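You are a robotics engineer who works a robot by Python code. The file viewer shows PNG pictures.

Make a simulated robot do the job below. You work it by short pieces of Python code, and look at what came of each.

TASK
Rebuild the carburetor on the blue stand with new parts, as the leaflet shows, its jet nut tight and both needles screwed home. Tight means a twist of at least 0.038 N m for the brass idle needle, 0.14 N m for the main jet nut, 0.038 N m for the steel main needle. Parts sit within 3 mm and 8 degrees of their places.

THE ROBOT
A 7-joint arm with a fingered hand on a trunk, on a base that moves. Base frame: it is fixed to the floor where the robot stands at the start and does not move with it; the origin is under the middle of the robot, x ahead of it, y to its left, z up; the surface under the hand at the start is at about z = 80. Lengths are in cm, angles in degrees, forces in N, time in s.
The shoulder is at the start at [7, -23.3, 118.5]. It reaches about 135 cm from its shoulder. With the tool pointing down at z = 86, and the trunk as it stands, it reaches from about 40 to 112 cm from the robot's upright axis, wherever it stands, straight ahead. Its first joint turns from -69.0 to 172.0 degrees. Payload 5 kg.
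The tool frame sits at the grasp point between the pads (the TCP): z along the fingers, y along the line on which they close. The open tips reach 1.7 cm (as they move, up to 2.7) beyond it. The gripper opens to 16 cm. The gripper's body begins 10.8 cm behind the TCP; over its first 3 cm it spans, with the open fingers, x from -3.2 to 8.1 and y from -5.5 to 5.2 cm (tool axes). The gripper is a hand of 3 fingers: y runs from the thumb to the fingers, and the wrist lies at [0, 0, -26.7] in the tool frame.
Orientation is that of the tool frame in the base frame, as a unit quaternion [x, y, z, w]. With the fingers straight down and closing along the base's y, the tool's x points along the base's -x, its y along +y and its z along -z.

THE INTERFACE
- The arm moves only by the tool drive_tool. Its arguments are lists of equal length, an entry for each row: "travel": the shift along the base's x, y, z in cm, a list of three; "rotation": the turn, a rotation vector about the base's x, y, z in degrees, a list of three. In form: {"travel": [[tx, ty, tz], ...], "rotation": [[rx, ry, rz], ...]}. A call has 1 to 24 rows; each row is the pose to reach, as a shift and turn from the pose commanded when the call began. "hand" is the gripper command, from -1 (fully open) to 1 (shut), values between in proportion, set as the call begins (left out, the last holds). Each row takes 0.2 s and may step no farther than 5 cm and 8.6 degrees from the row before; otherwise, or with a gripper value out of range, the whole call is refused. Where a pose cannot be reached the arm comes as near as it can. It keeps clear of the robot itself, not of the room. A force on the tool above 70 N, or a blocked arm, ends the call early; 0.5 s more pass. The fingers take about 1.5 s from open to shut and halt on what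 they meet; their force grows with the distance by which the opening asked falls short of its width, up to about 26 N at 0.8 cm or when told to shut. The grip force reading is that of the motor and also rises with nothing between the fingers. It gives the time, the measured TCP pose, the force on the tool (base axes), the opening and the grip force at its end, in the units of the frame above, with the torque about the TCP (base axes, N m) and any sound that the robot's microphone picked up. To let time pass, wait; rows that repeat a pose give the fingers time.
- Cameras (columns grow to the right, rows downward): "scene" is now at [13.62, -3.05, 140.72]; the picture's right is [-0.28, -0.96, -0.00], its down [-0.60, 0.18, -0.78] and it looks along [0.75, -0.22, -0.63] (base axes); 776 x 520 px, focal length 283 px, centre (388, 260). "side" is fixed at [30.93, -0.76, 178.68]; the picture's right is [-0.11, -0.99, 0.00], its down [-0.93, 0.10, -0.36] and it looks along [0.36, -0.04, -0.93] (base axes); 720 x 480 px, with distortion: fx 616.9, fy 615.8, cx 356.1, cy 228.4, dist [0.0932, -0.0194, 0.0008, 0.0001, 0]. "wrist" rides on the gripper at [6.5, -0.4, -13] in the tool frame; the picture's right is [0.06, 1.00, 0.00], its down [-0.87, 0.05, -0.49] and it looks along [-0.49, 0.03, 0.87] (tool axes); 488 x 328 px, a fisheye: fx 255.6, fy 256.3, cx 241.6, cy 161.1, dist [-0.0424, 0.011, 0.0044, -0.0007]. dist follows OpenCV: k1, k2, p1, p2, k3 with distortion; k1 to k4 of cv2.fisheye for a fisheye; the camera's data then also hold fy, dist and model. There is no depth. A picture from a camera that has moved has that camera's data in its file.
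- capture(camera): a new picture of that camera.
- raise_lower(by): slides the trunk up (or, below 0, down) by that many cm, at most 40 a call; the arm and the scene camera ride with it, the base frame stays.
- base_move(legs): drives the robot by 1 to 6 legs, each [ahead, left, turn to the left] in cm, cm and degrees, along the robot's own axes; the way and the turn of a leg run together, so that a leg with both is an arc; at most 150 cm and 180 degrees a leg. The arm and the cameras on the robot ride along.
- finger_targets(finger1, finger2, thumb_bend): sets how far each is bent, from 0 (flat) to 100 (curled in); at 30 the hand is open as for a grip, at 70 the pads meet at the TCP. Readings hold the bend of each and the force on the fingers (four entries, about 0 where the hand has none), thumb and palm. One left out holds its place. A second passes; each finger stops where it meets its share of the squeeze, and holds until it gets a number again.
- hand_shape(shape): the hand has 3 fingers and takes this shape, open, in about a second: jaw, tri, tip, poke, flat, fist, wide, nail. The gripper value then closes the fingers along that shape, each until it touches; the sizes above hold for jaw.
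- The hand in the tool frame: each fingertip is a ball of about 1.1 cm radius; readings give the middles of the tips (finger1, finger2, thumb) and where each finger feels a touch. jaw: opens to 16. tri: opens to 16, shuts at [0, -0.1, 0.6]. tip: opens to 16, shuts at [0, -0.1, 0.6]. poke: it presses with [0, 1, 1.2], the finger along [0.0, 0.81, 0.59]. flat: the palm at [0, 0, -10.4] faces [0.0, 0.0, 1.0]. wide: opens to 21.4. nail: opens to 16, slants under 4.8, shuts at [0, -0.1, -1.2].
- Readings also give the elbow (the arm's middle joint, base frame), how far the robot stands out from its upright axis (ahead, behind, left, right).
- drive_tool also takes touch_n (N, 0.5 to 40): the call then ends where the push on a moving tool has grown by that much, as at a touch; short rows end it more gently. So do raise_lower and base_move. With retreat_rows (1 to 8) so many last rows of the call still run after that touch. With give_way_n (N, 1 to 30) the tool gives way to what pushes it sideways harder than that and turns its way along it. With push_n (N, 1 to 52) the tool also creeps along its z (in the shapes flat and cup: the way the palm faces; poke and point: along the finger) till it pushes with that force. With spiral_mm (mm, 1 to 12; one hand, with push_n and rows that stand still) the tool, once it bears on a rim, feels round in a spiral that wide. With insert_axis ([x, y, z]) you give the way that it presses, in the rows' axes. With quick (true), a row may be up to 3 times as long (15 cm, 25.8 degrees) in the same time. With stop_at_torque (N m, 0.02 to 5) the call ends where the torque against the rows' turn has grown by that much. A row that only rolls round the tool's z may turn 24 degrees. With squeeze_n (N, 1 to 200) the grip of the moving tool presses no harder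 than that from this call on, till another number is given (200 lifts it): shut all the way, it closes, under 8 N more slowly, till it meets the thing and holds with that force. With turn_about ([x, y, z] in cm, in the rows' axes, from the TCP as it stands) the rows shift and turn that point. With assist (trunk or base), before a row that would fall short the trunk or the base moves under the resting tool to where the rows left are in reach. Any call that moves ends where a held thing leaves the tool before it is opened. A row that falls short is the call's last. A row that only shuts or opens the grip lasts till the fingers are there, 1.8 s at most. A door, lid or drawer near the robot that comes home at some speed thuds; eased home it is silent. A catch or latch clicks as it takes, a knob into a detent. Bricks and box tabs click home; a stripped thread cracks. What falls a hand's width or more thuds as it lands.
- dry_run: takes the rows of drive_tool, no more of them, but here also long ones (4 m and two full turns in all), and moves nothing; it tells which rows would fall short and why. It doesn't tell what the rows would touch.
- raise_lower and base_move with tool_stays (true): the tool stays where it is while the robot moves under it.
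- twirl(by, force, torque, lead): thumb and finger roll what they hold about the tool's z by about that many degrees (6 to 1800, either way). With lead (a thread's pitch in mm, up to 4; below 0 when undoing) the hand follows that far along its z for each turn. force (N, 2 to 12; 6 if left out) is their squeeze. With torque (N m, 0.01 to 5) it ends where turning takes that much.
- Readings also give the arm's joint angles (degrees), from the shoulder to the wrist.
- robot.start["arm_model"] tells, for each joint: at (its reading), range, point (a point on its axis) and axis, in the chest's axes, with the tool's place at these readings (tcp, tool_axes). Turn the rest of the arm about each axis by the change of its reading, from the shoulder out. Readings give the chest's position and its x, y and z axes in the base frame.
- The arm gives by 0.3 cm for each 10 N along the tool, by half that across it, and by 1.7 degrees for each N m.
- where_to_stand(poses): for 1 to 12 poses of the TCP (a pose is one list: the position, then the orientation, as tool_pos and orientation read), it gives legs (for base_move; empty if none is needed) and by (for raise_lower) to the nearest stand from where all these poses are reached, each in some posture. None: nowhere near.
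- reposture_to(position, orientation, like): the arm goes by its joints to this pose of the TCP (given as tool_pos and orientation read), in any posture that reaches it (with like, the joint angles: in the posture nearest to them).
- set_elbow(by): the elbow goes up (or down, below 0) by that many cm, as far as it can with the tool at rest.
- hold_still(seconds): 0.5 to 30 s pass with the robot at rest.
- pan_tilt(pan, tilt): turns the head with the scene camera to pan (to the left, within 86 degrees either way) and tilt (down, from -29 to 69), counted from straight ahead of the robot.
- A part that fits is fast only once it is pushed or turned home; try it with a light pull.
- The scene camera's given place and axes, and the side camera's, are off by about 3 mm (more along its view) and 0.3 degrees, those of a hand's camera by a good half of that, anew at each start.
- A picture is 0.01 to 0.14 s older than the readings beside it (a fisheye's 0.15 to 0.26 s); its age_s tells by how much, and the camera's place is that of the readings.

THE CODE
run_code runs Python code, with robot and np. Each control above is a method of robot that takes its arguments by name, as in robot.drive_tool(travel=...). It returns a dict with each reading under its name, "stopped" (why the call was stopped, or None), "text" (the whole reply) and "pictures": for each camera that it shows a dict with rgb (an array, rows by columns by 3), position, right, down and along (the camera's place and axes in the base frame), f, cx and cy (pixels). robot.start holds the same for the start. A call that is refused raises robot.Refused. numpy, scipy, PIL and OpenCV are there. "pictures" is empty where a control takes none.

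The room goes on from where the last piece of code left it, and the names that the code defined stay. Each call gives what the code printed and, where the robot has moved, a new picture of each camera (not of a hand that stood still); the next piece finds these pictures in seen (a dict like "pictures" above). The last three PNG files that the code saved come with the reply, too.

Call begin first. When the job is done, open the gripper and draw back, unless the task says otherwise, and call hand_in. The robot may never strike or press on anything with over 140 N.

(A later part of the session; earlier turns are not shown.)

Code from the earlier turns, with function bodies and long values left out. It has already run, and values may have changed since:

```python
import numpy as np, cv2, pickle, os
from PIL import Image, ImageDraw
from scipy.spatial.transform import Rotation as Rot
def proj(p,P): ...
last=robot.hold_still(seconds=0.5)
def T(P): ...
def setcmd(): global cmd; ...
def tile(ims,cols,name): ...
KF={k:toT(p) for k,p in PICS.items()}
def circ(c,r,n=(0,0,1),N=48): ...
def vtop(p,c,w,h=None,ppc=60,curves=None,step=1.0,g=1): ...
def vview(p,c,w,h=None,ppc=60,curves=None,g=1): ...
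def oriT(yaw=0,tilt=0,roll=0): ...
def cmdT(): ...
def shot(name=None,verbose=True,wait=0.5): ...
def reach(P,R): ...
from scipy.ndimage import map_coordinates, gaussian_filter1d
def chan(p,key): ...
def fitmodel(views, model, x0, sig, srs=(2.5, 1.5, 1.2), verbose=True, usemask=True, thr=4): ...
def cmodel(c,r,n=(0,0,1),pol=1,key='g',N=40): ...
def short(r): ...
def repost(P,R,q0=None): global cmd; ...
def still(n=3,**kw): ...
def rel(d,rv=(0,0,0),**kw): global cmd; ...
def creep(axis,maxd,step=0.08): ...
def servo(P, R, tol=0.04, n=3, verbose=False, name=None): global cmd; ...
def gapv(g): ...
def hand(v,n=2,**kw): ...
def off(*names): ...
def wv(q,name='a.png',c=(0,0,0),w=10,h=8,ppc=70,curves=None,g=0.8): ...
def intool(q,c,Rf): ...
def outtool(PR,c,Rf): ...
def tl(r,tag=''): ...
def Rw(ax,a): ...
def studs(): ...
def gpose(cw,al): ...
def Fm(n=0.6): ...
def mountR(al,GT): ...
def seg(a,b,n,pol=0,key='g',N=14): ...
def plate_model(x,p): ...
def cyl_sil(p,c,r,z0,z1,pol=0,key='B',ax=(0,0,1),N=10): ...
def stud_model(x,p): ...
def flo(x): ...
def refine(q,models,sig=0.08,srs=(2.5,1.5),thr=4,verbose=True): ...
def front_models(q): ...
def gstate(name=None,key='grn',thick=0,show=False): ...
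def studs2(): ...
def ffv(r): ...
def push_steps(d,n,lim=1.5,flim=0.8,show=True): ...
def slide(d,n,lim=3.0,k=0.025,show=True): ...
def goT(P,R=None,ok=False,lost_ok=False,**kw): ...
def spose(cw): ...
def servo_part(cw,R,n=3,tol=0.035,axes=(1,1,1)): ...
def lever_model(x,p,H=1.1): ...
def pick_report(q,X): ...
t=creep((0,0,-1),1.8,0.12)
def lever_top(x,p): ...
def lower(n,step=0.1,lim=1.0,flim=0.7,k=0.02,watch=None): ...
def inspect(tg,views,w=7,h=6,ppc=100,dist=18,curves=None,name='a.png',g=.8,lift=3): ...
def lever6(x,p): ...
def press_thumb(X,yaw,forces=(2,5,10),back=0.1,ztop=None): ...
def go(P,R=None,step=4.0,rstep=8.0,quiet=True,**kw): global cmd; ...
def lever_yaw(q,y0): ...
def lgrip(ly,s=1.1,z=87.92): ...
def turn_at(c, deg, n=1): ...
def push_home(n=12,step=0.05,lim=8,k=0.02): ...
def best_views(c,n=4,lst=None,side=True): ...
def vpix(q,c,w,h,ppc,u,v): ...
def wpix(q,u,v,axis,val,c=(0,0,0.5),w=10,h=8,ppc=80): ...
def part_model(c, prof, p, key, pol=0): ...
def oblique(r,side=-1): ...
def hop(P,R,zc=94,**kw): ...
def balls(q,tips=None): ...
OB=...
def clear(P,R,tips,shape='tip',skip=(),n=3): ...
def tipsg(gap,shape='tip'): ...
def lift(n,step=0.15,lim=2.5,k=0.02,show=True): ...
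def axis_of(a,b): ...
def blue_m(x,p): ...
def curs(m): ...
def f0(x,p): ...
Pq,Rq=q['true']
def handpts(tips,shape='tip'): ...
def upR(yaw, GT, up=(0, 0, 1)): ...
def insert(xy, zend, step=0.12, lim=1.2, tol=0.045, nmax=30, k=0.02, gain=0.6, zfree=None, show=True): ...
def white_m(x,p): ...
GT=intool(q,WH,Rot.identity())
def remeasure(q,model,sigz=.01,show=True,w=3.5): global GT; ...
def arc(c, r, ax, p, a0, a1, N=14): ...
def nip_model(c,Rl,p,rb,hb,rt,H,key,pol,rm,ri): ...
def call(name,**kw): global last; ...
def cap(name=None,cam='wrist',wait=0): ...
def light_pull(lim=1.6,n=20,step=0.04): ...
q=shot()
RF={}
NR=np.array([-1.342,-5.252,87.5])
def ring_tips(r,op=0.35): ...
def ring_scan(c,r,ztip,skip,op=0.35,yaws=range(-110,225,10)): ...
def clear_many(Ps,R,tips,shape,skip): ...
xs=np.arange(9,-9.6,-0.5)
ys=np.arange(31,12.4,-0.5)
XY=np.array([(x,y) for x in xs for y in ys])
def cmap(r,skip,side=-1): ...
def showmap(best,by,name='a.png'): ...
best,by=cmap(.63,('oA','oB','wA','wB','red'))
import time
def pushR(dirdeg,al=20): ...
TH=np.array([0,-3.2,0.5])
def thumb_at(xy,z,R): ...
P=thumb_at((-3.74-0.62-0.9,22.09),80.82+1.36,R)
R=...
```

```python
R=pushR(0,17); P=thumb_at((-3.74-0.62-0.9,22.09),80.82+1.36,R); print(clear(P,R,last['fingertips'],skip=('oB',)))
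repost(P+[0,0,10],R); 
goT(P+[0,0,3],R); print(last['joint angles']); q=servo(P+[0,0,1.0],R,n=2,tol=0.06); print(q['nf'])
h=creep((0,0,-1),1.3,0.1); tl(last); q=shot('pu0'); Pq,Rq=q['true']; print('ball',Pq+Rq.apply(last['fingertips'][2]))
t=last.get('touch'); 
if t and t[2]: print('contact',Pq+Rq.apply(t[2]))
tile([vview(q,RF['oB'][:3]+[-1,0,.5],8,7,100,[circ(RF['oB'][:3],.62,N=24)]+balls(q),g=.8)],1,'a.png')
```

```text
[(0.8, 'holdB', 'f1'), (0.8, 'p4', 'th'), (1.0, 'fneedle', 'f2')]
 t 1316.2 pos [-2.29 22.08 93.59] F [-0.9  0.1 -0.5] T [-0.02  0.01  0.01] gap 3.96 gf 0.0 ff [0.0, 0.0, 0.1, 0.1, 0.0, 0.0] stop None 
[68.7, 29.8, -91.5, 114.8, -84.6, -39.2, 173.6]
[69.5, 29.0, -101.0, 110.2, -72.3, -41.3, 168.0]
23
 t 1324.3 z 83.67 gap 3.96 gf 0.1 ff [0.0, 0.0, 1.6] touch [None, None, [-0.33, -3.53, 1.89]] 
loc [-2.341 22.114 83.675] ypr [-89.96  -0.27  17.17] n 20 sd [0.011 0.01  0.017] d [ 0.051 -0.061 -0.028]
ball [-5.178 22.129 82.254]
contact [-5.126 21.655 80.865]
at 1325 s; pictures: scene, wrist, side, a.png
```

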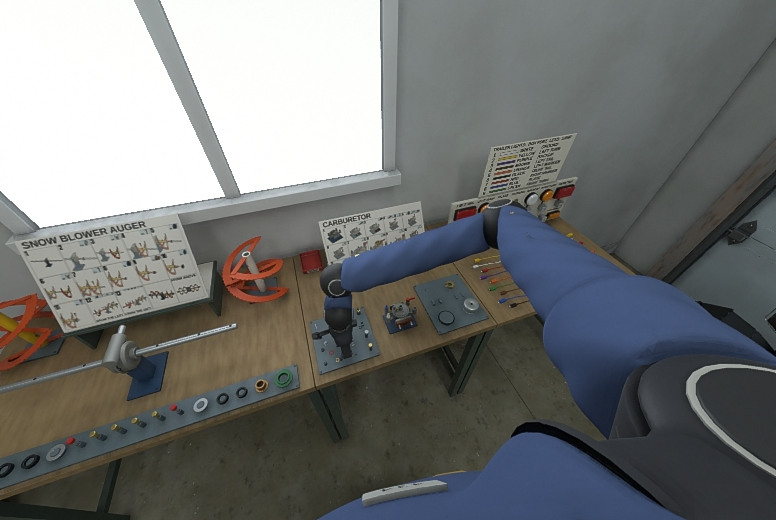

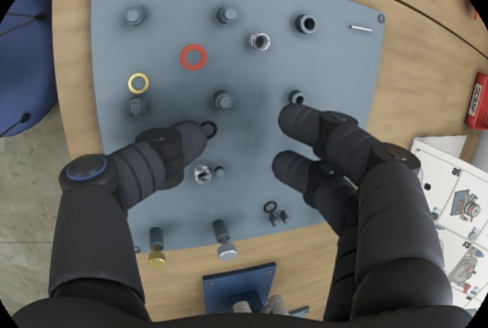

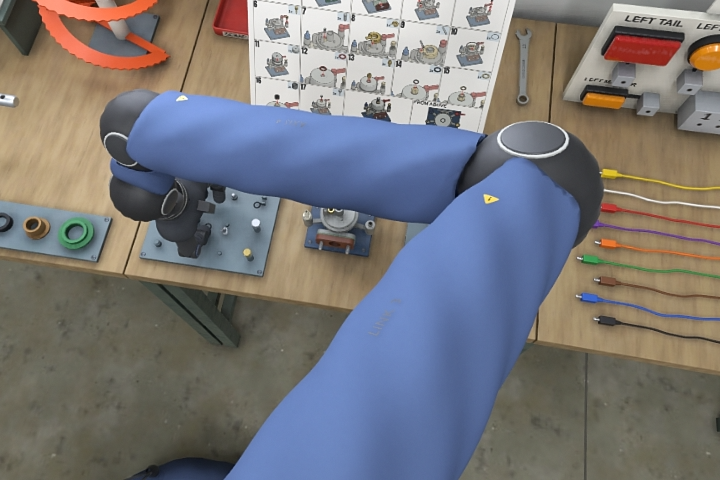

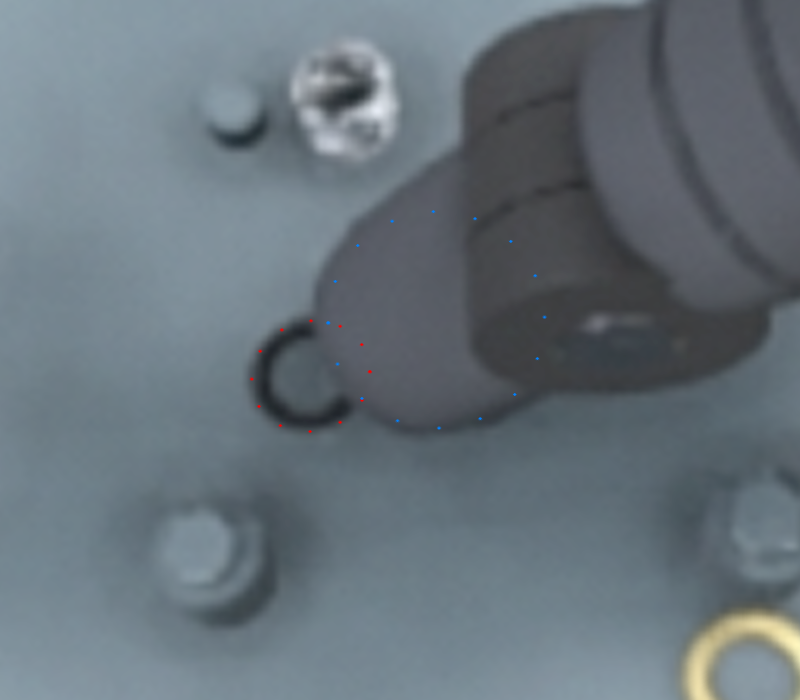

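```python
off('oB')
def skate(d,n,lo=0.3,hi=2.0,idx=2,show=False):
    d=np.array(d,float); dz=0
    for i in range(n):
        r=rel(np.r_[d[:2],dz]); f=ffv(r); 
        dz=0.04 if f[idx]>hi else (-0.035 if f[idx]<lo else 0)
        if show: print(i,T(r['tool_pos']).round(2),f,r.get('touch'))
        if np.delete(f,idx).max()>0.6 or f[idx]>5: print('  stop',f,r.get('touch')); return False
    return True
def darkring(q,c0,r=.515,z=80.98,sr=1.2,key='g',sgn=-1):
    # search a ring near c0; the hand is masked
    best=None; t=np.linspace(0,2*np.pi,48,endpoint=False); u=np.c_[np.cos(t),np.sin(t),0*t]
    gx=np.arange(-sr,sr+.01,0.05); C=np.array([[c0[0]+a,c0[1]+b,z] for a in gx for b in gx]); I=chan(q,key)
    def samp(rr):
        uv=proj(q,C[:,None]+rr*u); return map_coordinates(I,[uv[...,1],uv[...,0]],order=1,mode='nearest')
    s=sgn*(samp(r)-samp(r+0.25)); s2=sgn*(samp(r)-samp(r-0.25)); sc=np.clip(np.minimum(s,s2),0,25).mean(1)
    return C[sc.argmax()],sc.max()
for x in(-3,0,2,3,4,4.5): print(x,clear(thumb_at((x,21.9),82.25,R),R,last['fingertips'],skip=('oB',),n=2))
skate((0.3,-0.015),10,show=True)
q=shot('pu1'); Pq,Rq=q['true']; b=Pq+Rq.apply(last['fingertips'][2]); c,s=darkring(q,b+[0.7,0,0]); print('ball',b,'ring',c,s)
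tile([vview(q,c+[0,0,.5],8,7,100,[circ(c,.62,N=24)],g=.8)],1,'a.png')
```

```text
-3 [(0.65, 'p5', 'th'), (1.04, 'fneedle', 'f2')]
0 [(0.79, 'p3', 'f2'), (1.12, 'p5', 'th')]
2 [(0.69, 'holdB', 'th'), (0.81, 'p3', 'f2')]
3 [(0.78, 'holdB', 'th'), (1.27, 'p3', 'f2')]
4 [(1.02, 'holdB', 'th'), (1.57, 'fneedle', 'th')]
4.5 [(1.16, 'holdB', 'th'), (1.35, 'p3', 'th')]
0 [-2.22 21.95 83.69] [0.  0.1 2.8] [None, None, [-0.28, -3.6, 1.87]]
1 [-1.82 22.03 83.82] [0.  0.1 1.6] [None, None, [-0.41, -3.72, 1.89]]
2 [-1.51 22.04 83.76] [0.  0.  0.9] [None, None, [-0.67, -3.6, 1.87]]
3 [-1.17 21.92 83.72] [0.  0.  1.3] [None, None, [-0.42, -3.61, 1.97]]
4 [-0.99 21.91 83.79] [0.  0.1 1.1] [None, None, [-0.44, -3.66, 1.87]]
5 [-0.74 22.06 83.75] [0.  0.  0.9] [None, None, [-0.38, -3.68, 1.94]]
6 [-0.33 22.06 83.76] [0.  0.  1.3] [None, None, [-0.36, -3.57, 1.88]]
7 [-0.1  21.98 83.64] [0.  0.  0.8] [None, None, [-0.45, -3.52, 1.86]]
8 [ 0.38 21.99 83.65] [0.1 0.  0.8] [None, None, [-0.34, -3.5, 1.91]]
9 [ 0.72 22.06 83.66] [0.1 0.1 1.1] [None, None, [-0.29, -3.62, 1.86]]
loc [ 0.696 22.025 83.722] ypr [-90.04  -0.31  17.05] n 21 sd [0.013 0.008 0.016] d [-0.023  0.056 -0.045]
ball [-2.185 22.025 82.306] ring [-1.535 22.125 80.98 ] 8.53672
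at 1331 s; pictures: scene, wrist, side, a.png
```

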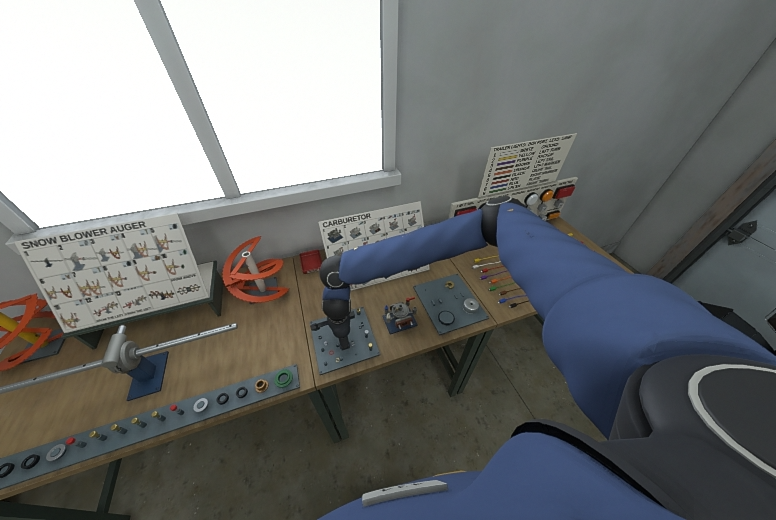

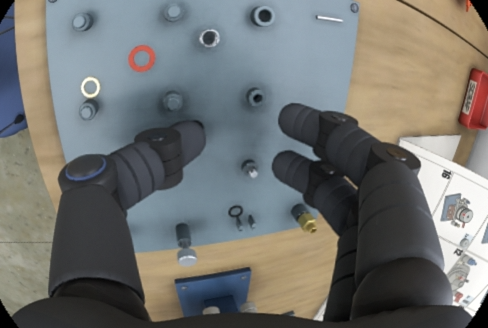

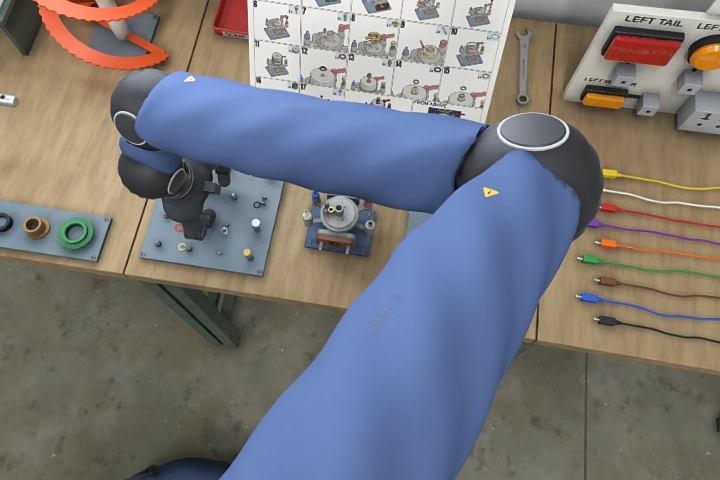

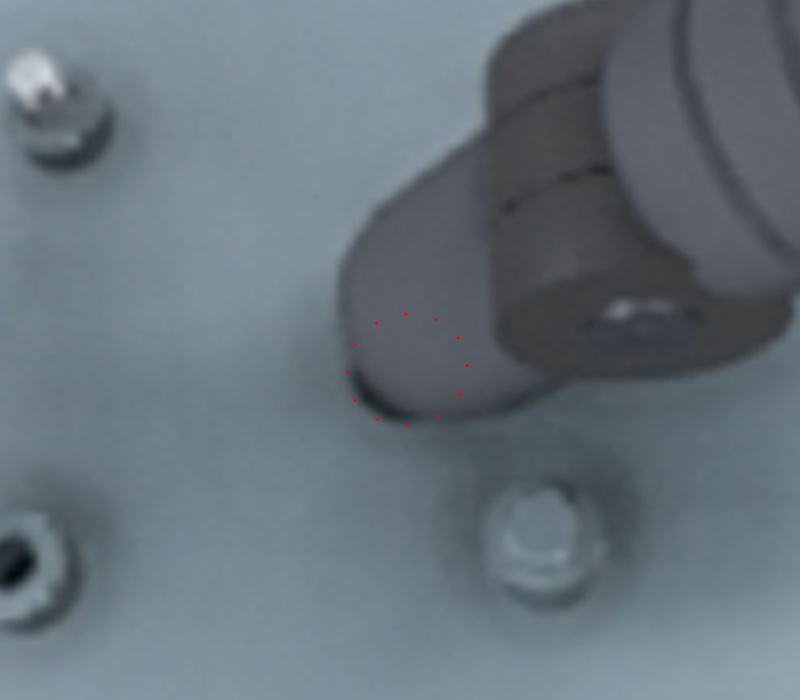

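```python
def push_path(segs,al=17,dirdeg=0,step=0.3,check=True):
    # segs: (length, turn in degrees); the thumbnail leads
    for L,turn in segs:
        n=int(np.ceil(L/step)); dz=0
        for i in range(n):
            P,R=cmdT(); X=P+R.apply(TH); a=turn/n; m=np.radians(dirdeg+a/2); dirdeg+=a
            Rz=Rot.from_euler('z',a,degrees=True); X2=X+L/n*np.array([np.cos(m),np.sin(m),0]); P2=X2-(Rz*R).apply(TH)
            r=rel(P2-P+[0,0,dz],(0,0,a)); f=ffv(r); dz=0.04 if f[2]>2 else (-0.035 if f[2]<0.3 else 0)
            if f[:2].max()>0.6 or f[2]>5 or short(r): print('  stop',f,r.get('touch'),short(r)); return dirdeg,False
        q=shot(verbose=False); b=q['true'][0]+q['true'][1].apply(last['fingertips'][2]); u=np.array([np.cos(np.radians(dirdeg)),np.sin(np.radians(dirdeg)),0])
        PV.append(vview(q,b+u*.65-[0,0,1.3],4,4,75,g=.8)); print('ball',b.round(2),'dir',round(dirdeg),f)
    return dirdeg,True
PV=[]
dd,ok=push_path([(2.6,0),(2.5,0),(1.8,35),(1.8,35),(1.0,0)])
u=np.array([np.cos(np.radians(dd)),np.sin(np.radians(dd)),0])
rel(-u*0.4+[0,0,.05]); goT(cmdT()[0]-u*0.6+[0,0,1.5],lost_ok=True,step=0.5)
q=shot('pu2'); b=q['true'][0]+q['true'][1].apply(last['fingertips'][2]); c,s=darkring(q,b+u*1.65); print(c,s)
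PV.append(vview(q,c,4,4,75,[circ(c,.62,N=24)],g=.8)); tile(PV,3,'a.png')
```

```text
ball [ 0.28 22.03 82.32] dir 0 [0.  0.  1.1]
ball [ 2.75 22.06 82.36] dir 0 [0.  0.  3.2]
ball [ 4.45 22.59 82.3 ] dir 35 [0.  0.  2.2]
ball [ 5.62 23.85 82.33] dir 70 [0. 0. 0.]
ball [ 5.96 24.71 82.39] dir 70 [0.  0.  0.2]
loc [ 6.568 26.664 85.318] ypr [-19.85  -0.35  16.91] n 11 sd [0.014 0.018 0.021] d [-0.022  0.024 -0.088]
[ 6.233 25.363 80.98 ] 21.179434
at 1358 s; pictures: scene, wrist, side, a.png
```

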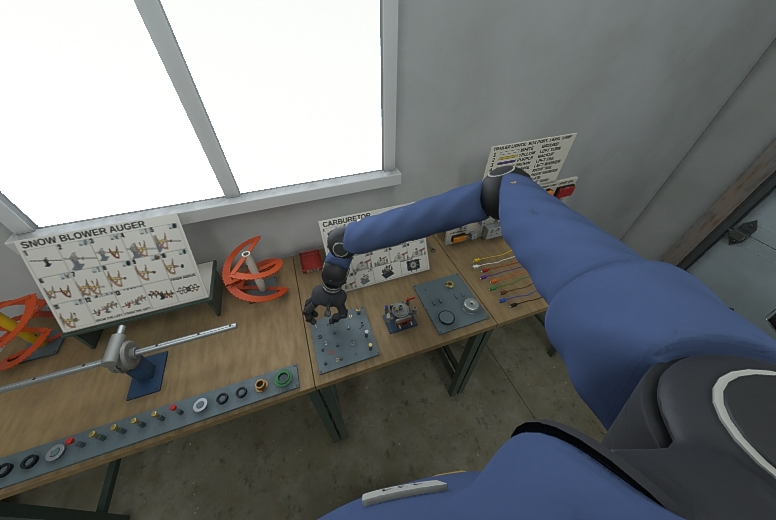

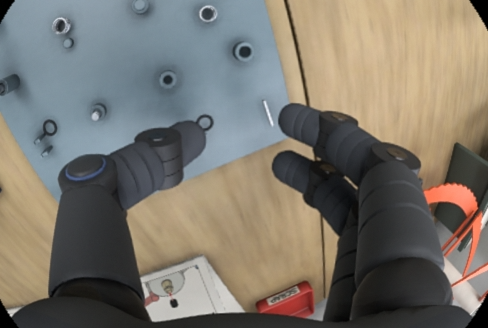

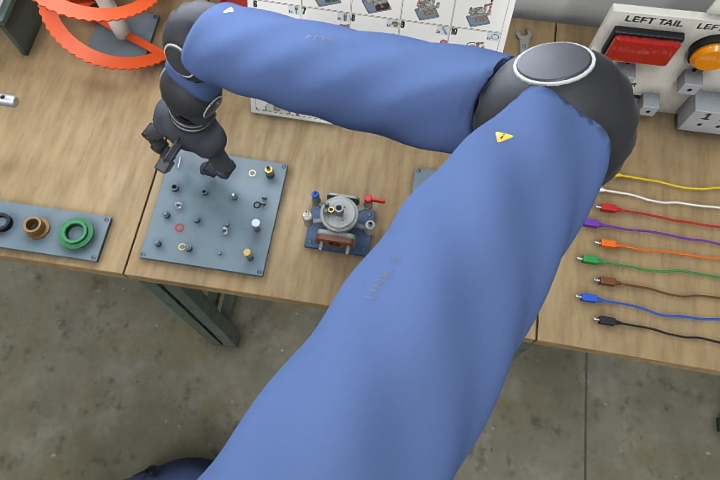

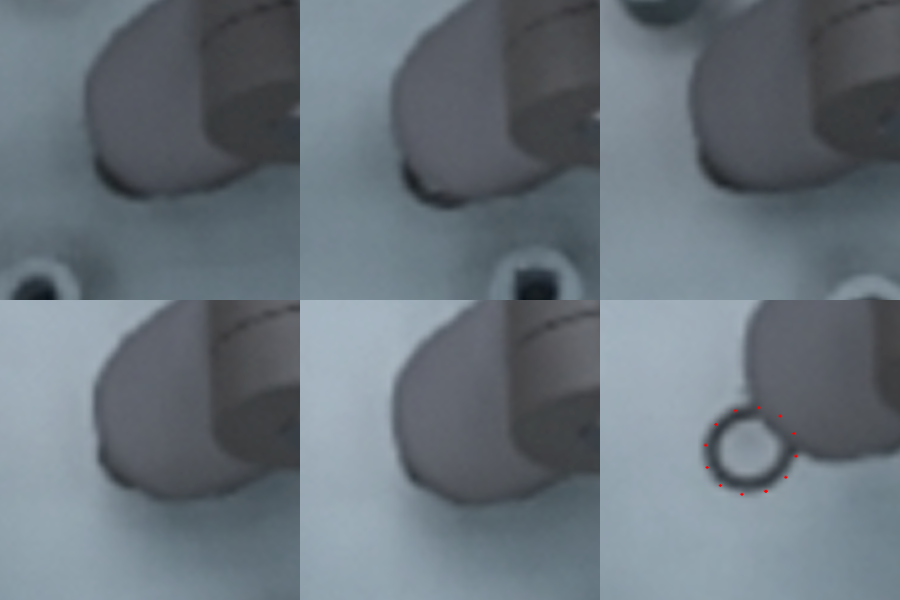

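```python
RC=c.copy(); OB['oB']=(RC[0],RC[1],.62,81.03)
print([(o[0][0],o[0][1],o[1],o[2]) for o in ring_scan(RC,.62,80.82,('oB',),op=.45) if o[1]==-1][:12])
goT(np.r_[cmdT()[0][:2],96]); goT(cmdT()[0],oriT(-20,0))
r=call('hand_shape',shape='nail'); setcmd(); r=hand(gapv(1.4),6,squeeze_n=3); print(r['fingertips'],r['bend'],r['finger_gap'])
R=oriT(-20,0); P=np.r_[(RC-R.apply([-.76,0,0]))[:2],80.72]; print(clear(P,R,last['fingertips'],'nail',skip=('oB',)))
goT(P+[0,0,3],R); q=servo(P+[0,0,0.8],R,n=3,tol=0.05); print(q['nf'],q['sd'],q['true'][0]-P)
def oring_m(x,p): return [cmodel(x[:3],.622,axis_of(x[3],x[4]).apply([0,0,1]),1,'g',30),cmodel(x[:3],.405,axis_of(x[3],x[4]).apply([0,0,1]),-1,'g',24)]
x=fitmodel([q],oring_m,[*RC[:2],80.98,0,0],[.3,.3,.001,.01,.01],(3,2,1.2)); RC=x[:3]
wv(q,'a.png',c=(-.3,0,0),w=7,h=7,ppc=130,curves=curs(oring_m(x,q)),g=.7);
```

```text
[(0.85, 'holdW', -1, -100), (0.59, 'pin', -1, -20), (0.44, 'pin', -1, -30), (0.43, 'holdB', -1, -90), (0.31, 'pin', -1, -10), (0.28, 'holdW', -1, -110), (0.01, 'holdW', -1, 0), (-0.01, 'holdB', -1, -40), (-0.13, 'holdB', -1, -80), (-0.23, 'holdB', -1, 100), (-0.3, 'holdB', -1, 50), (-0.33, 'p3', -1, 140)]
[[1.53, 1.72, -1.25], [-1.53, 1.74, -1.22], [0.0, -1.88, -1.28]] [72.0, 72.0, 58.0] 1.41
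[(0.62, 'pin', 'f2'), (0.91, 'holdB', 'th'), (1.16, 'holdW', 'f1')]
11 [0.017 0.017 0.027] [ 0.018 -0.039  0.82 ]
  fit [ 6.258 25.362 80.98  -0.    -0.   ] n 54 med 0.13
at 1369 s; pictures: scene, wrist, side, a.png
```

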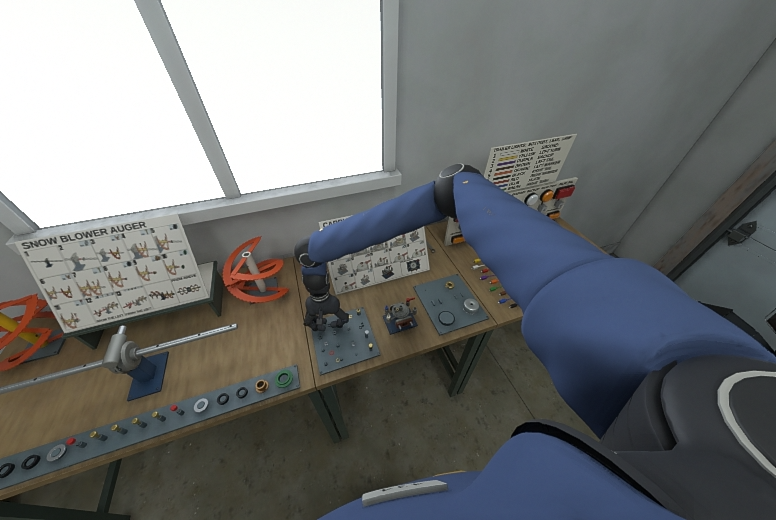

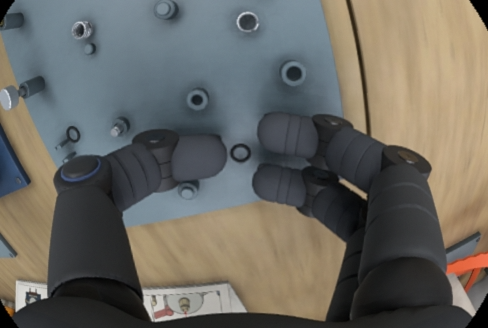

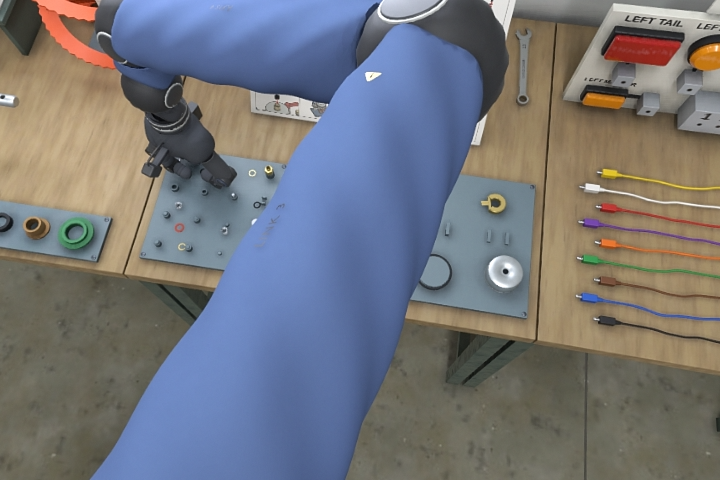

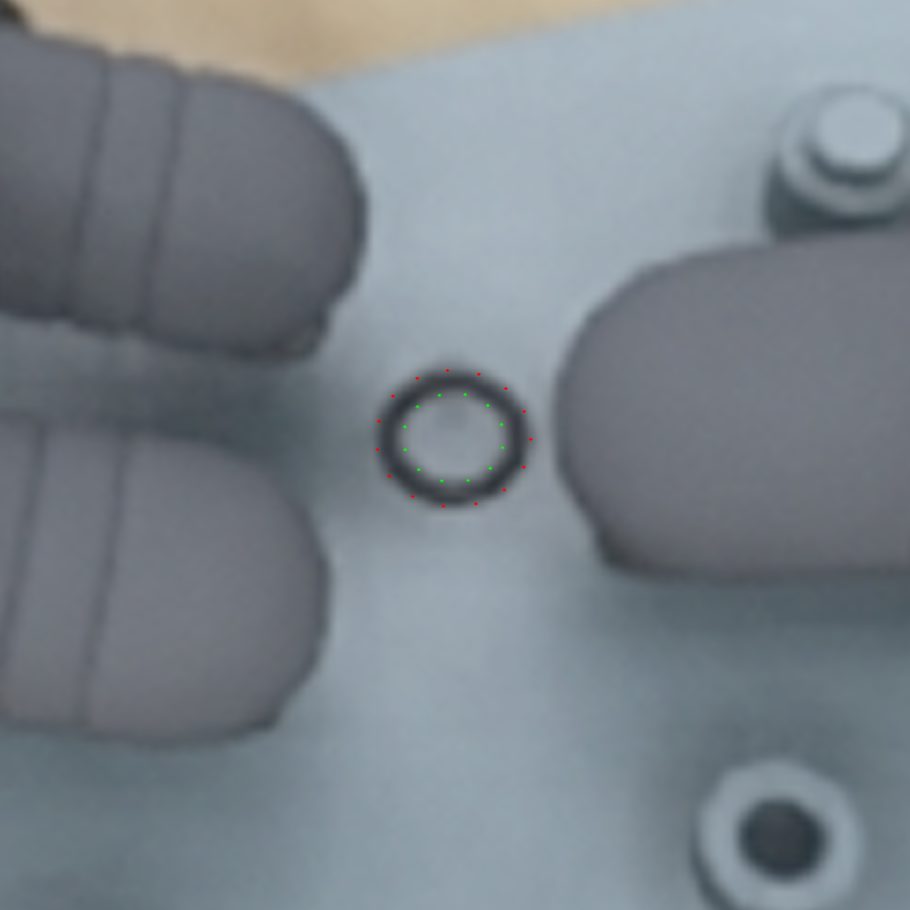

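```python
for nm,u,v in[('f2',312,355),('th',610,565),('f1',272,725)]: print(nm,wpix(q,u,v,2,-0.15,c=(-.3,0,0),w=7,h=7,ppc=130).round(2))
def ring_in_tool(q,model,c0,srs=(3,2,1.2),**kw):
    x=fitmodel([q],model,[*c0,0,0],[.3,.3,.001,.01,.01],srs,verbose=False,**kw); return x,intool(q,x[:3],Rot.identity())[0]
h=creep((0,0,-1),1.1,0.1); tl(last)
q=shot(); x,ct=ring_in_tool(q,oring_m,RC,usemask=False); print(x,ct,Fm())
wv(q,'a.png',c=(-.3,0,0),w=7,h=7,ppc=130,curves=curs(oring_m(x,q)),g=.7);
```

```text
f2 [-1.03  1.16 -0.15]
th [ 0.62 -1.2  -0.15]
f1 [ 2.    1.16 -0.15]
 t 1373.4 z 80.84 gap 1.43 gf 0.1 ff [0.1, 0.0, 1.7] touch [None, None, [0.05, -1.97, -0.06]] 
loc [ 5.507 25.642 80.75 ] ypr [-19.86   0.16  -0.04] n 15 sd [0.011 0.013 0.015] d [ 0.019 -0.083  0.03 ]
[ 6.266 25.355 80.98  -0.    -0.   ] [-0.812 -0.012 -0.228] [0.015 0.097 1.19 ]
at 1374 s; pictures: scene, wrist, side, a.png
```

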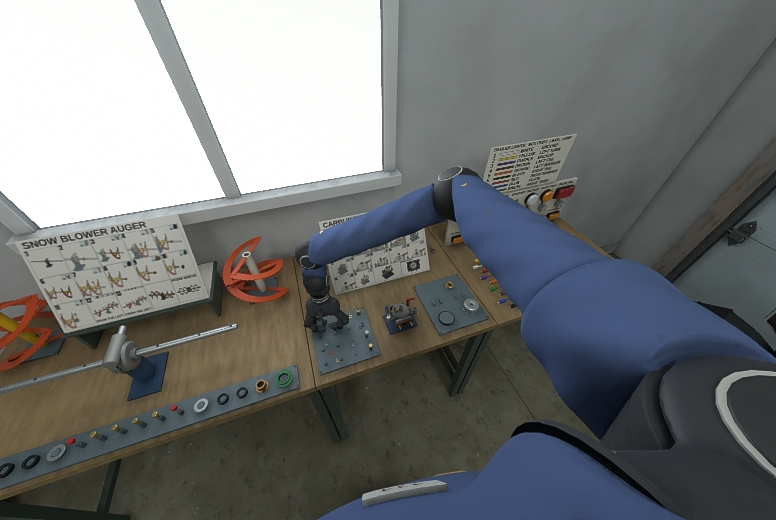

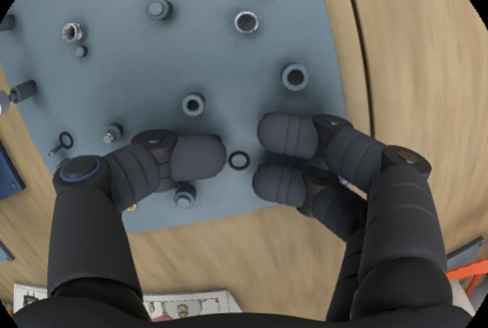

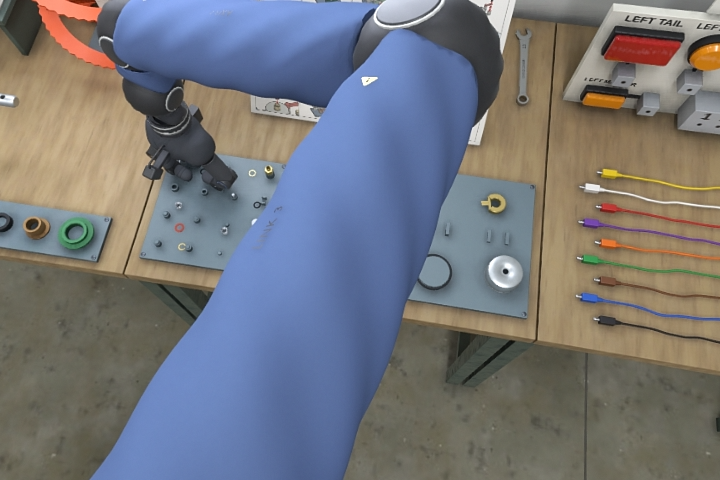

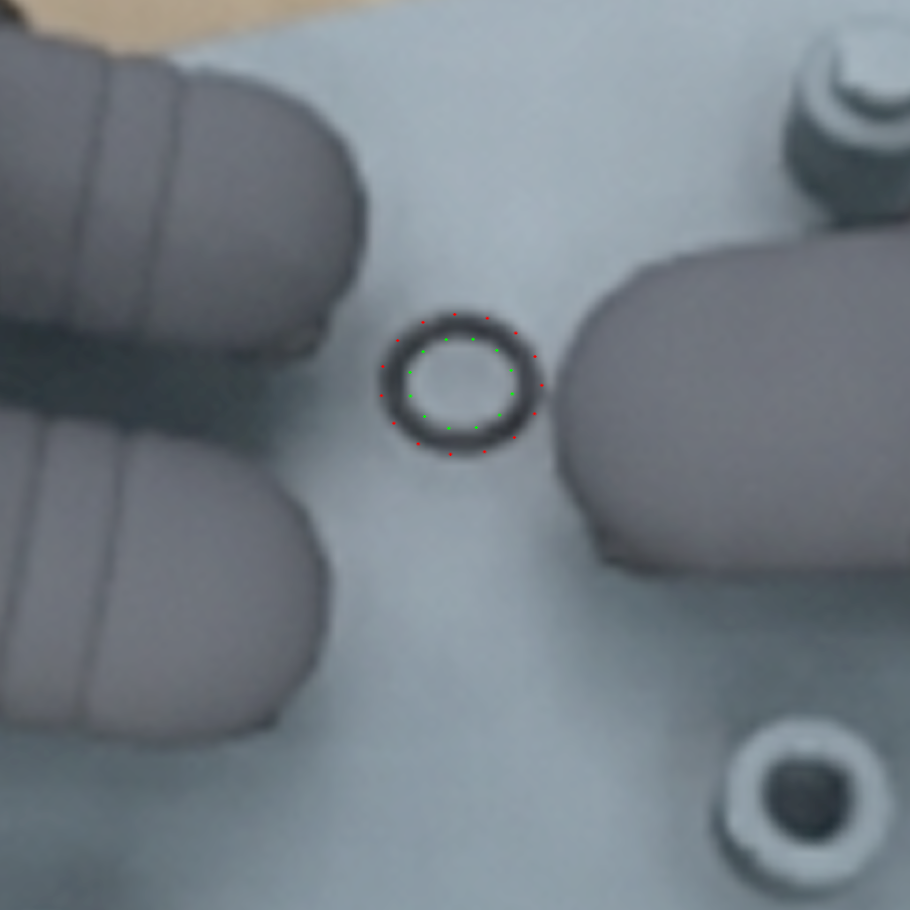

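```python
r=still(5,push_n=2.5); tl(r)
r=still(9,push_n=2.5,hand=1,squeeze_n=3); tl(r); print(last['fingertips'])
q1=shot('o1'); ims=[wv(q1,None,c=(-.7,0,-.2),w=4,h=4,ppc=150,g=.7)]
for i in range(4):
    r=rel((0,0,0.2)); tl(r)
q=shot('o2'); tl(last); print(last['fingertips'])
ims.append(wv(q,None,c=(-.7,0,-.2),w=4,h=4,ppc=150,g=.7)); tile(ims,2,'a.png')
```

```text
t 1375.8 z 80.86 gap 1.43 gf 0.1 ff [0.5, 0.0, 1.3] touch [[1.51, 1.86, -0.06], None, [0.02, -1.86, -0.16]] 
 t 1377.8 z 80.84 gap 0.32 gf 3.0 ff [0.1, 3.3, 2.1] touch [None, [-1.08, 0.88, -0.18], [-0.69, -0.57, -0.18]] 
[[1.41, 1.1, -1.15], [-1.48, 1.32, -1.2], [0.03, -1.43, -1.31]]
loc [ 5.485 25.63  80.737] ypr [-19.91   0.19   0.  ] n 11 sd [0.012 0.013 0.017] d [ 0.017 -0.08   0.028]
 t 1378.8 z 80.88 gap 0.33 gf 2.8 ff [0.1, 1.5, 1.7] touch [None, [-0.96, 0.59, -0.14], [-0.68, -0.61, -0.2]] 
 t 1379.5 z 80.97 gap 0.33 gf 3.1 ff [0.0, 1.6, 1.6] touch [None, [-0.9, 0.6, -0.18], [-0.62, -0.62, -0.17]] 
 t 1380.0 z 81.2 gap 0.33 gf 2.9 ff [0.1, 1.6, 1.6] touch [None, [-0.89, 0.55, -0.21], [-0.74, -0.55, -0.19]] 
 t 1380.4 z 81.34 gap 0.33 gf 2.6 ff [0.0, 1.6, 1.6] touch [None, [-0.83, 0.58, -0.2], [-0.75, -0.53, -0.26]] 
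loc [ 5.47  25.586 81.352] ypr [-19.83   0.16  -0.04] n 10 sd [0.018 0.016 0.027] d [-0.005  0.015 -0.012]
 t 1380.9 z 81.33 gap 0.33 gf 3.1 ff [0.0, 1.7, 1.6] touch [None, [-0.92, 0.59, -0.23], [-0.75, -0.59, -0.17]] 
[[1.41, 1.1, -1.15], [-1.48, 1.32, -1.2], [0.03, -1.37, -1.45]]
at 1381 s; pictures: scene, wrist, side, a.png
```

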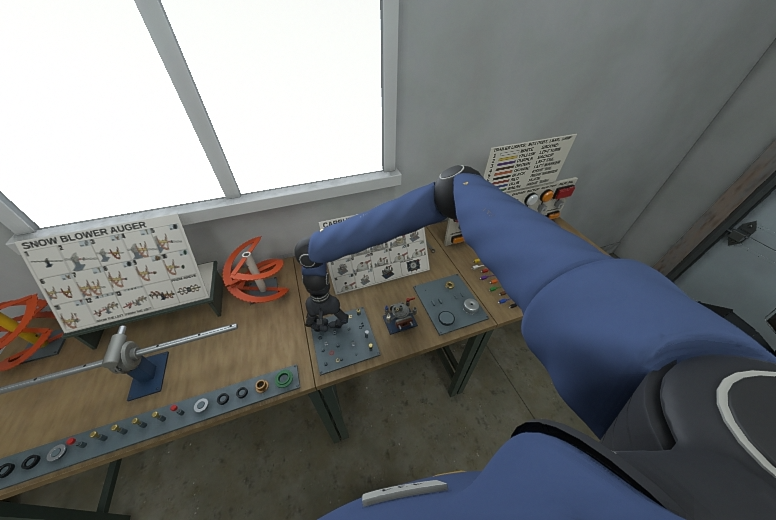

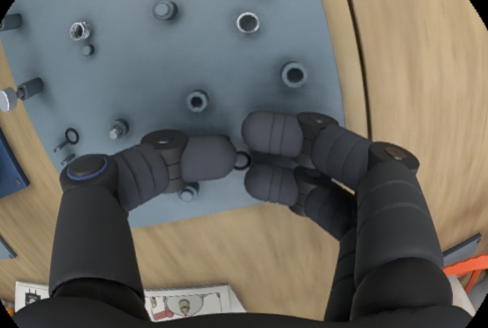

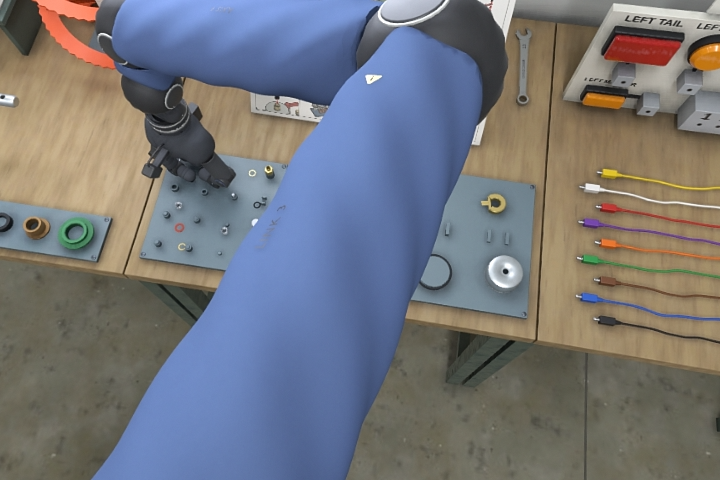

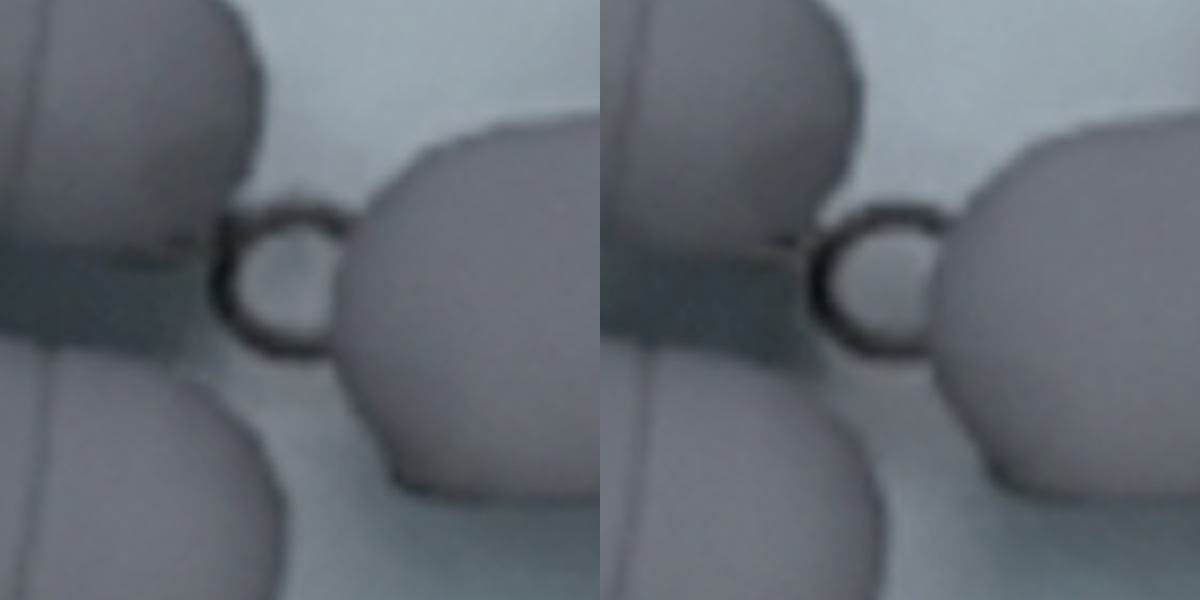

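```python
def hidden(q,X,shape='nail',m=0.06):
    P,R=q['true']; H=handpts(q['tips'],shape); H=H[H[:,3]>0.5]; C=P+R.apply(H[:,:3])-q['position']
    d=X-q['position']; L=np.linalg.norm(d,axis=1); d=d/L[:,None]; t=d@C.T
    dist=np.sqrt(np.maximum((C**2).sum(1)[None]-t**2,0))
    return ((dist<H[:,3][None]+m)&(t<L[:,None])).any(1)
def fitvis(q,model,x0,sig,srs=(3,2,1.2),shape='nail',verbose=True,**kw):
    # fit only the stretches of the model that the fingers do not hide
    keep=[]
    for P,N,pol,key in model(np.array(x0,float),q):
        v=~hidden(q,P,shape); idx=np.where(v)[0]
        runs=[r_ for r_ in np.split(idx,np.where(np.diff(idx)>1)[0]+1) if len(r_)>=3]; keep.append(runs)
    def m(x,p): return [(P[r_],N[r_],pol,key) for (P,N,pol,key),runs in zip(model(x,p),keep) for r_ in runs]
    return fitmodel([q],m,x0,sig,srs,verbose=verbose,usemask=False,**kw),m
def remeasure2(q,model,sig=(.2,.2,.005,10,10),w=3.5,shape='nail',keep=True,**kw):
    global GT
    c,Rl=outtool(q['true'],*GT); e=Rl.apply([0,0,1])
    x,m=fitvis(q,model,[*c,-np.degrees(e[1]),np.degrees(e[0])],sig,shape=shape,**kw)
    g=intool(q,x[:3],axis_of(*x[3:5])); print('  in tool',g[0],g[1].apply([0,0,1]))
    if keep: GT=g
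    return x,m
GT=(np.array([-0.82,0.0,-0.24]),Rot.from_euler('x',180,degrees=True))
x,m=remeasure2(q,oring_m); ims=[vview(q,x[:3],3,3,200,curs(m(x,q)),g=.7)]
del OB['oB']
goT(cmdT()[0]+[0,0,2],step=0.5)
R=oriT(57,0); cw=np.r_[NR[:2],87.55+0.16+0.6]
print(clear(np.r_[NR[:2],87.05]-R.apply(GT[0]),R,last['fingertips'],'nail',skip=('NR',)))
hop(cw+[0,0,2]-R.apply(GT[0]),R,zc=93,step=2,rstep=5); tl(last)
q=servo_part(cw,R,n=2); x,m=remeasure2(q,oring_m,keep=False)
ims.append(vview(q,x[:3],3,3,200,curs(m(x,q))+[circ(np.r_[NR[:2],87.55],.28,N=16)],g=.7)); tile(ims,2,'a.png')
```

```text
fit [ 6.255 25.331 81.595 -3.153  1.804] n 35 med 0.18
  in tool [-0.825  0.026 -0.24 ] [-0.014  0.062 -0.998]
[(0.52, 'rim', 'f2'), (0.83, 'lev4', 'th'), (0.87, 'plate', 'f2')]
 t 1388.2 z 89.85 gap 0.27 gf 3.2 ff [0.0, 1.7, 1.7] touch [None, [-0.89, 0.51, -0.22], [-0.67, -0.61, -0.28]] 
  part [-1.297 -5.138 88.088] n 37
  part [-1.396 -5.273 88.233] n 39
  part [-1.357 -5.31  88.314] n 40
  fit [-1.405 -5.403 88.314  1.696 12.735] n 30 med 0.27
  in tool [-0.721  0.015 -0.24 ] [-0.096 -0.2   -0.975]
at 1392 s; pictures: scene, wrist, side, a.png
```

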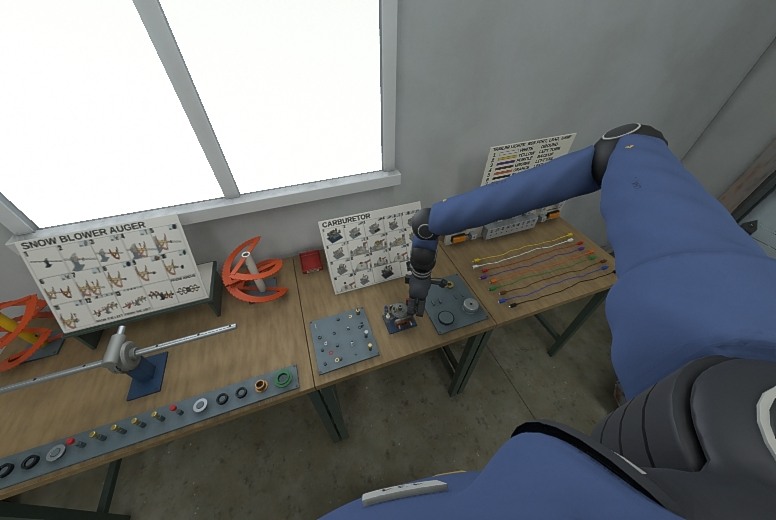

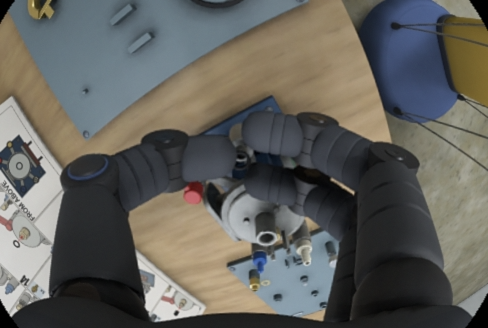

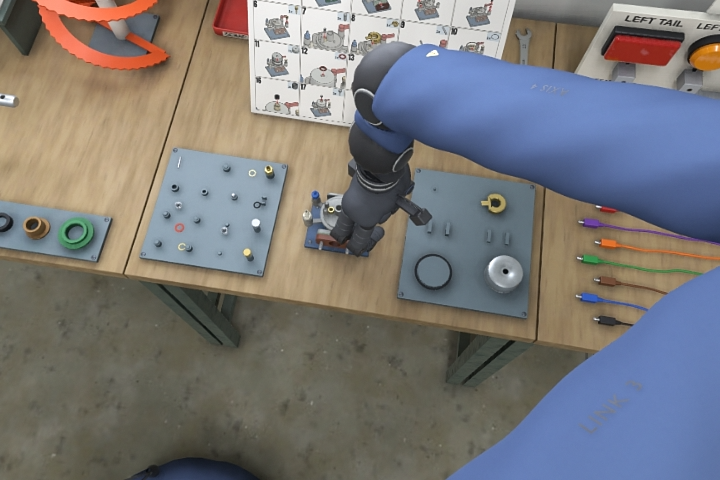

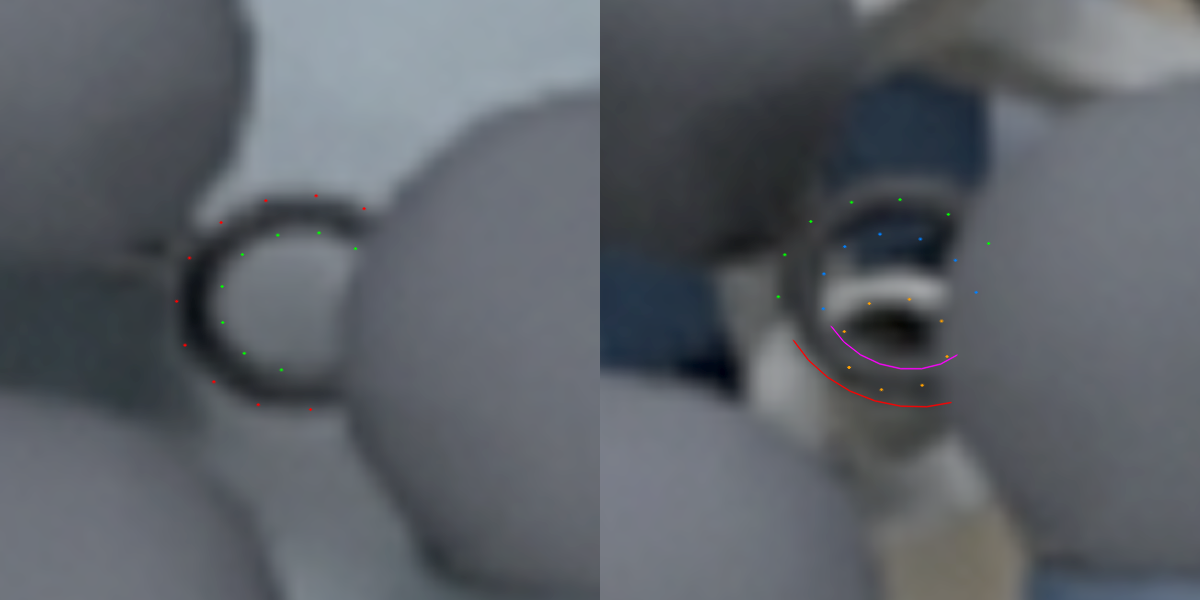

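```python
def ringdown(xy,ztop,zend,h=0.16,step=0.1,lim=0.9,tol=0.04,nmax=30,snap=(),show=True):
    xy=np.array(xy,float)[:2]; q=shot(verbose=False); f0=ffv(last); ims=[]; tries=0
    for i in range(nmax):
        c=outtool(q['true'],*GT)[0]; e=xy-c[:2]; zb=c[2]-h
        if c[2]<zend+0.03: return q,'end',ims
        d=np.r_[e*0.7*(np.abs(e)>tol*0.5),-min(step if zb<ztop+0.3 else 0.2,c[2]-zend+0.02)]
        if ztop+0.03<zb<ztop+0.3 and np.linalg.norm(e)>1.6*tol and tries<5: d[2]=0; tries+=1
        r=rel(d); F=Fm(0.6); q=shot(verbose=False,wait=0); c=outtool(q['true'],*GT)[0]; f=ffv(last)
        ims.append(vview(q,c,2.4,2.4,100,[circ(c,.62,N=16)],g=.7))
        if show: print(i,'e',(c[:2]-xy).round(2),'z',c[2].round(2),'F',F.round(1),f,r['stopped'] or '')
        if F[2]>lim or np.abs(f-f0).max()>0.8: return q,'force',ims
    return q,'n',ims
q,why,ims=ringdown(NR,87.55,87.12); print(why); tl(last); tile(ims[-15:],5,'a.png')
```

```text
0 e [-0.  0.] z 88.13 F [0.5 0.1 0.1] [0.1 1.7 1.7] 
1 e [-0.04  0.07] z 87.94 F [ 0.3 -0.2  0.2] [0.  1.7 1.7] 
2 e [-0.04  0.01] z 87.88 F [ 0.3 -0.1  0.2] [0.  1.7 1.7] 
3 e [-0.04 -0.06] z 87.83 F [-0.1 -0.1 -0.1] [0.  1.5 1.7] 
4 e [ 0.   -0.03] z 87.87 F [0.1 0.1 0.2] [0.  1.6 1.7] 
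5 e [0.06 0.01] z 87.8 F [ 0.5 -0.  -0.4] [0.1 1.7 1.8] 
6 e [0.01 0.  ] z 87.68 F [-0.3 -0.2 -0.3] [0.1 1.6 1.7] 
7 e [0.05 0.04] z 87.62 F [0.1 0.  0.4] [0.  1.7 1.8] 
8 e [-0.03  0.01] z 87.46 F [0.5 0.  0.2] [0.  1.7 1.7] 
9 e [0.02 0.03] z 87.41 F [-0.2 -0.1  0. ] [0.  1.8 1.7] 
10 e [ 0.02 -0.02] z 87.26 F [-0.2  0.5  0.2] [0.1 2.2 1.7] 
11 e [-0.02 -0.01] z 87.14 F [0.1 0.6 0.1] [0.  2.  1.9] 
end
 t 1406.6 z 86.93 gap 0.27 gf 3.2 ff [0.0, 2.0, 1.9] touch [None, [-0.9, 0.56, -0.21], [-0.68, -0.6, -0.2]]
at 1407 s; pictures: scene, wrist, side, a.png
```

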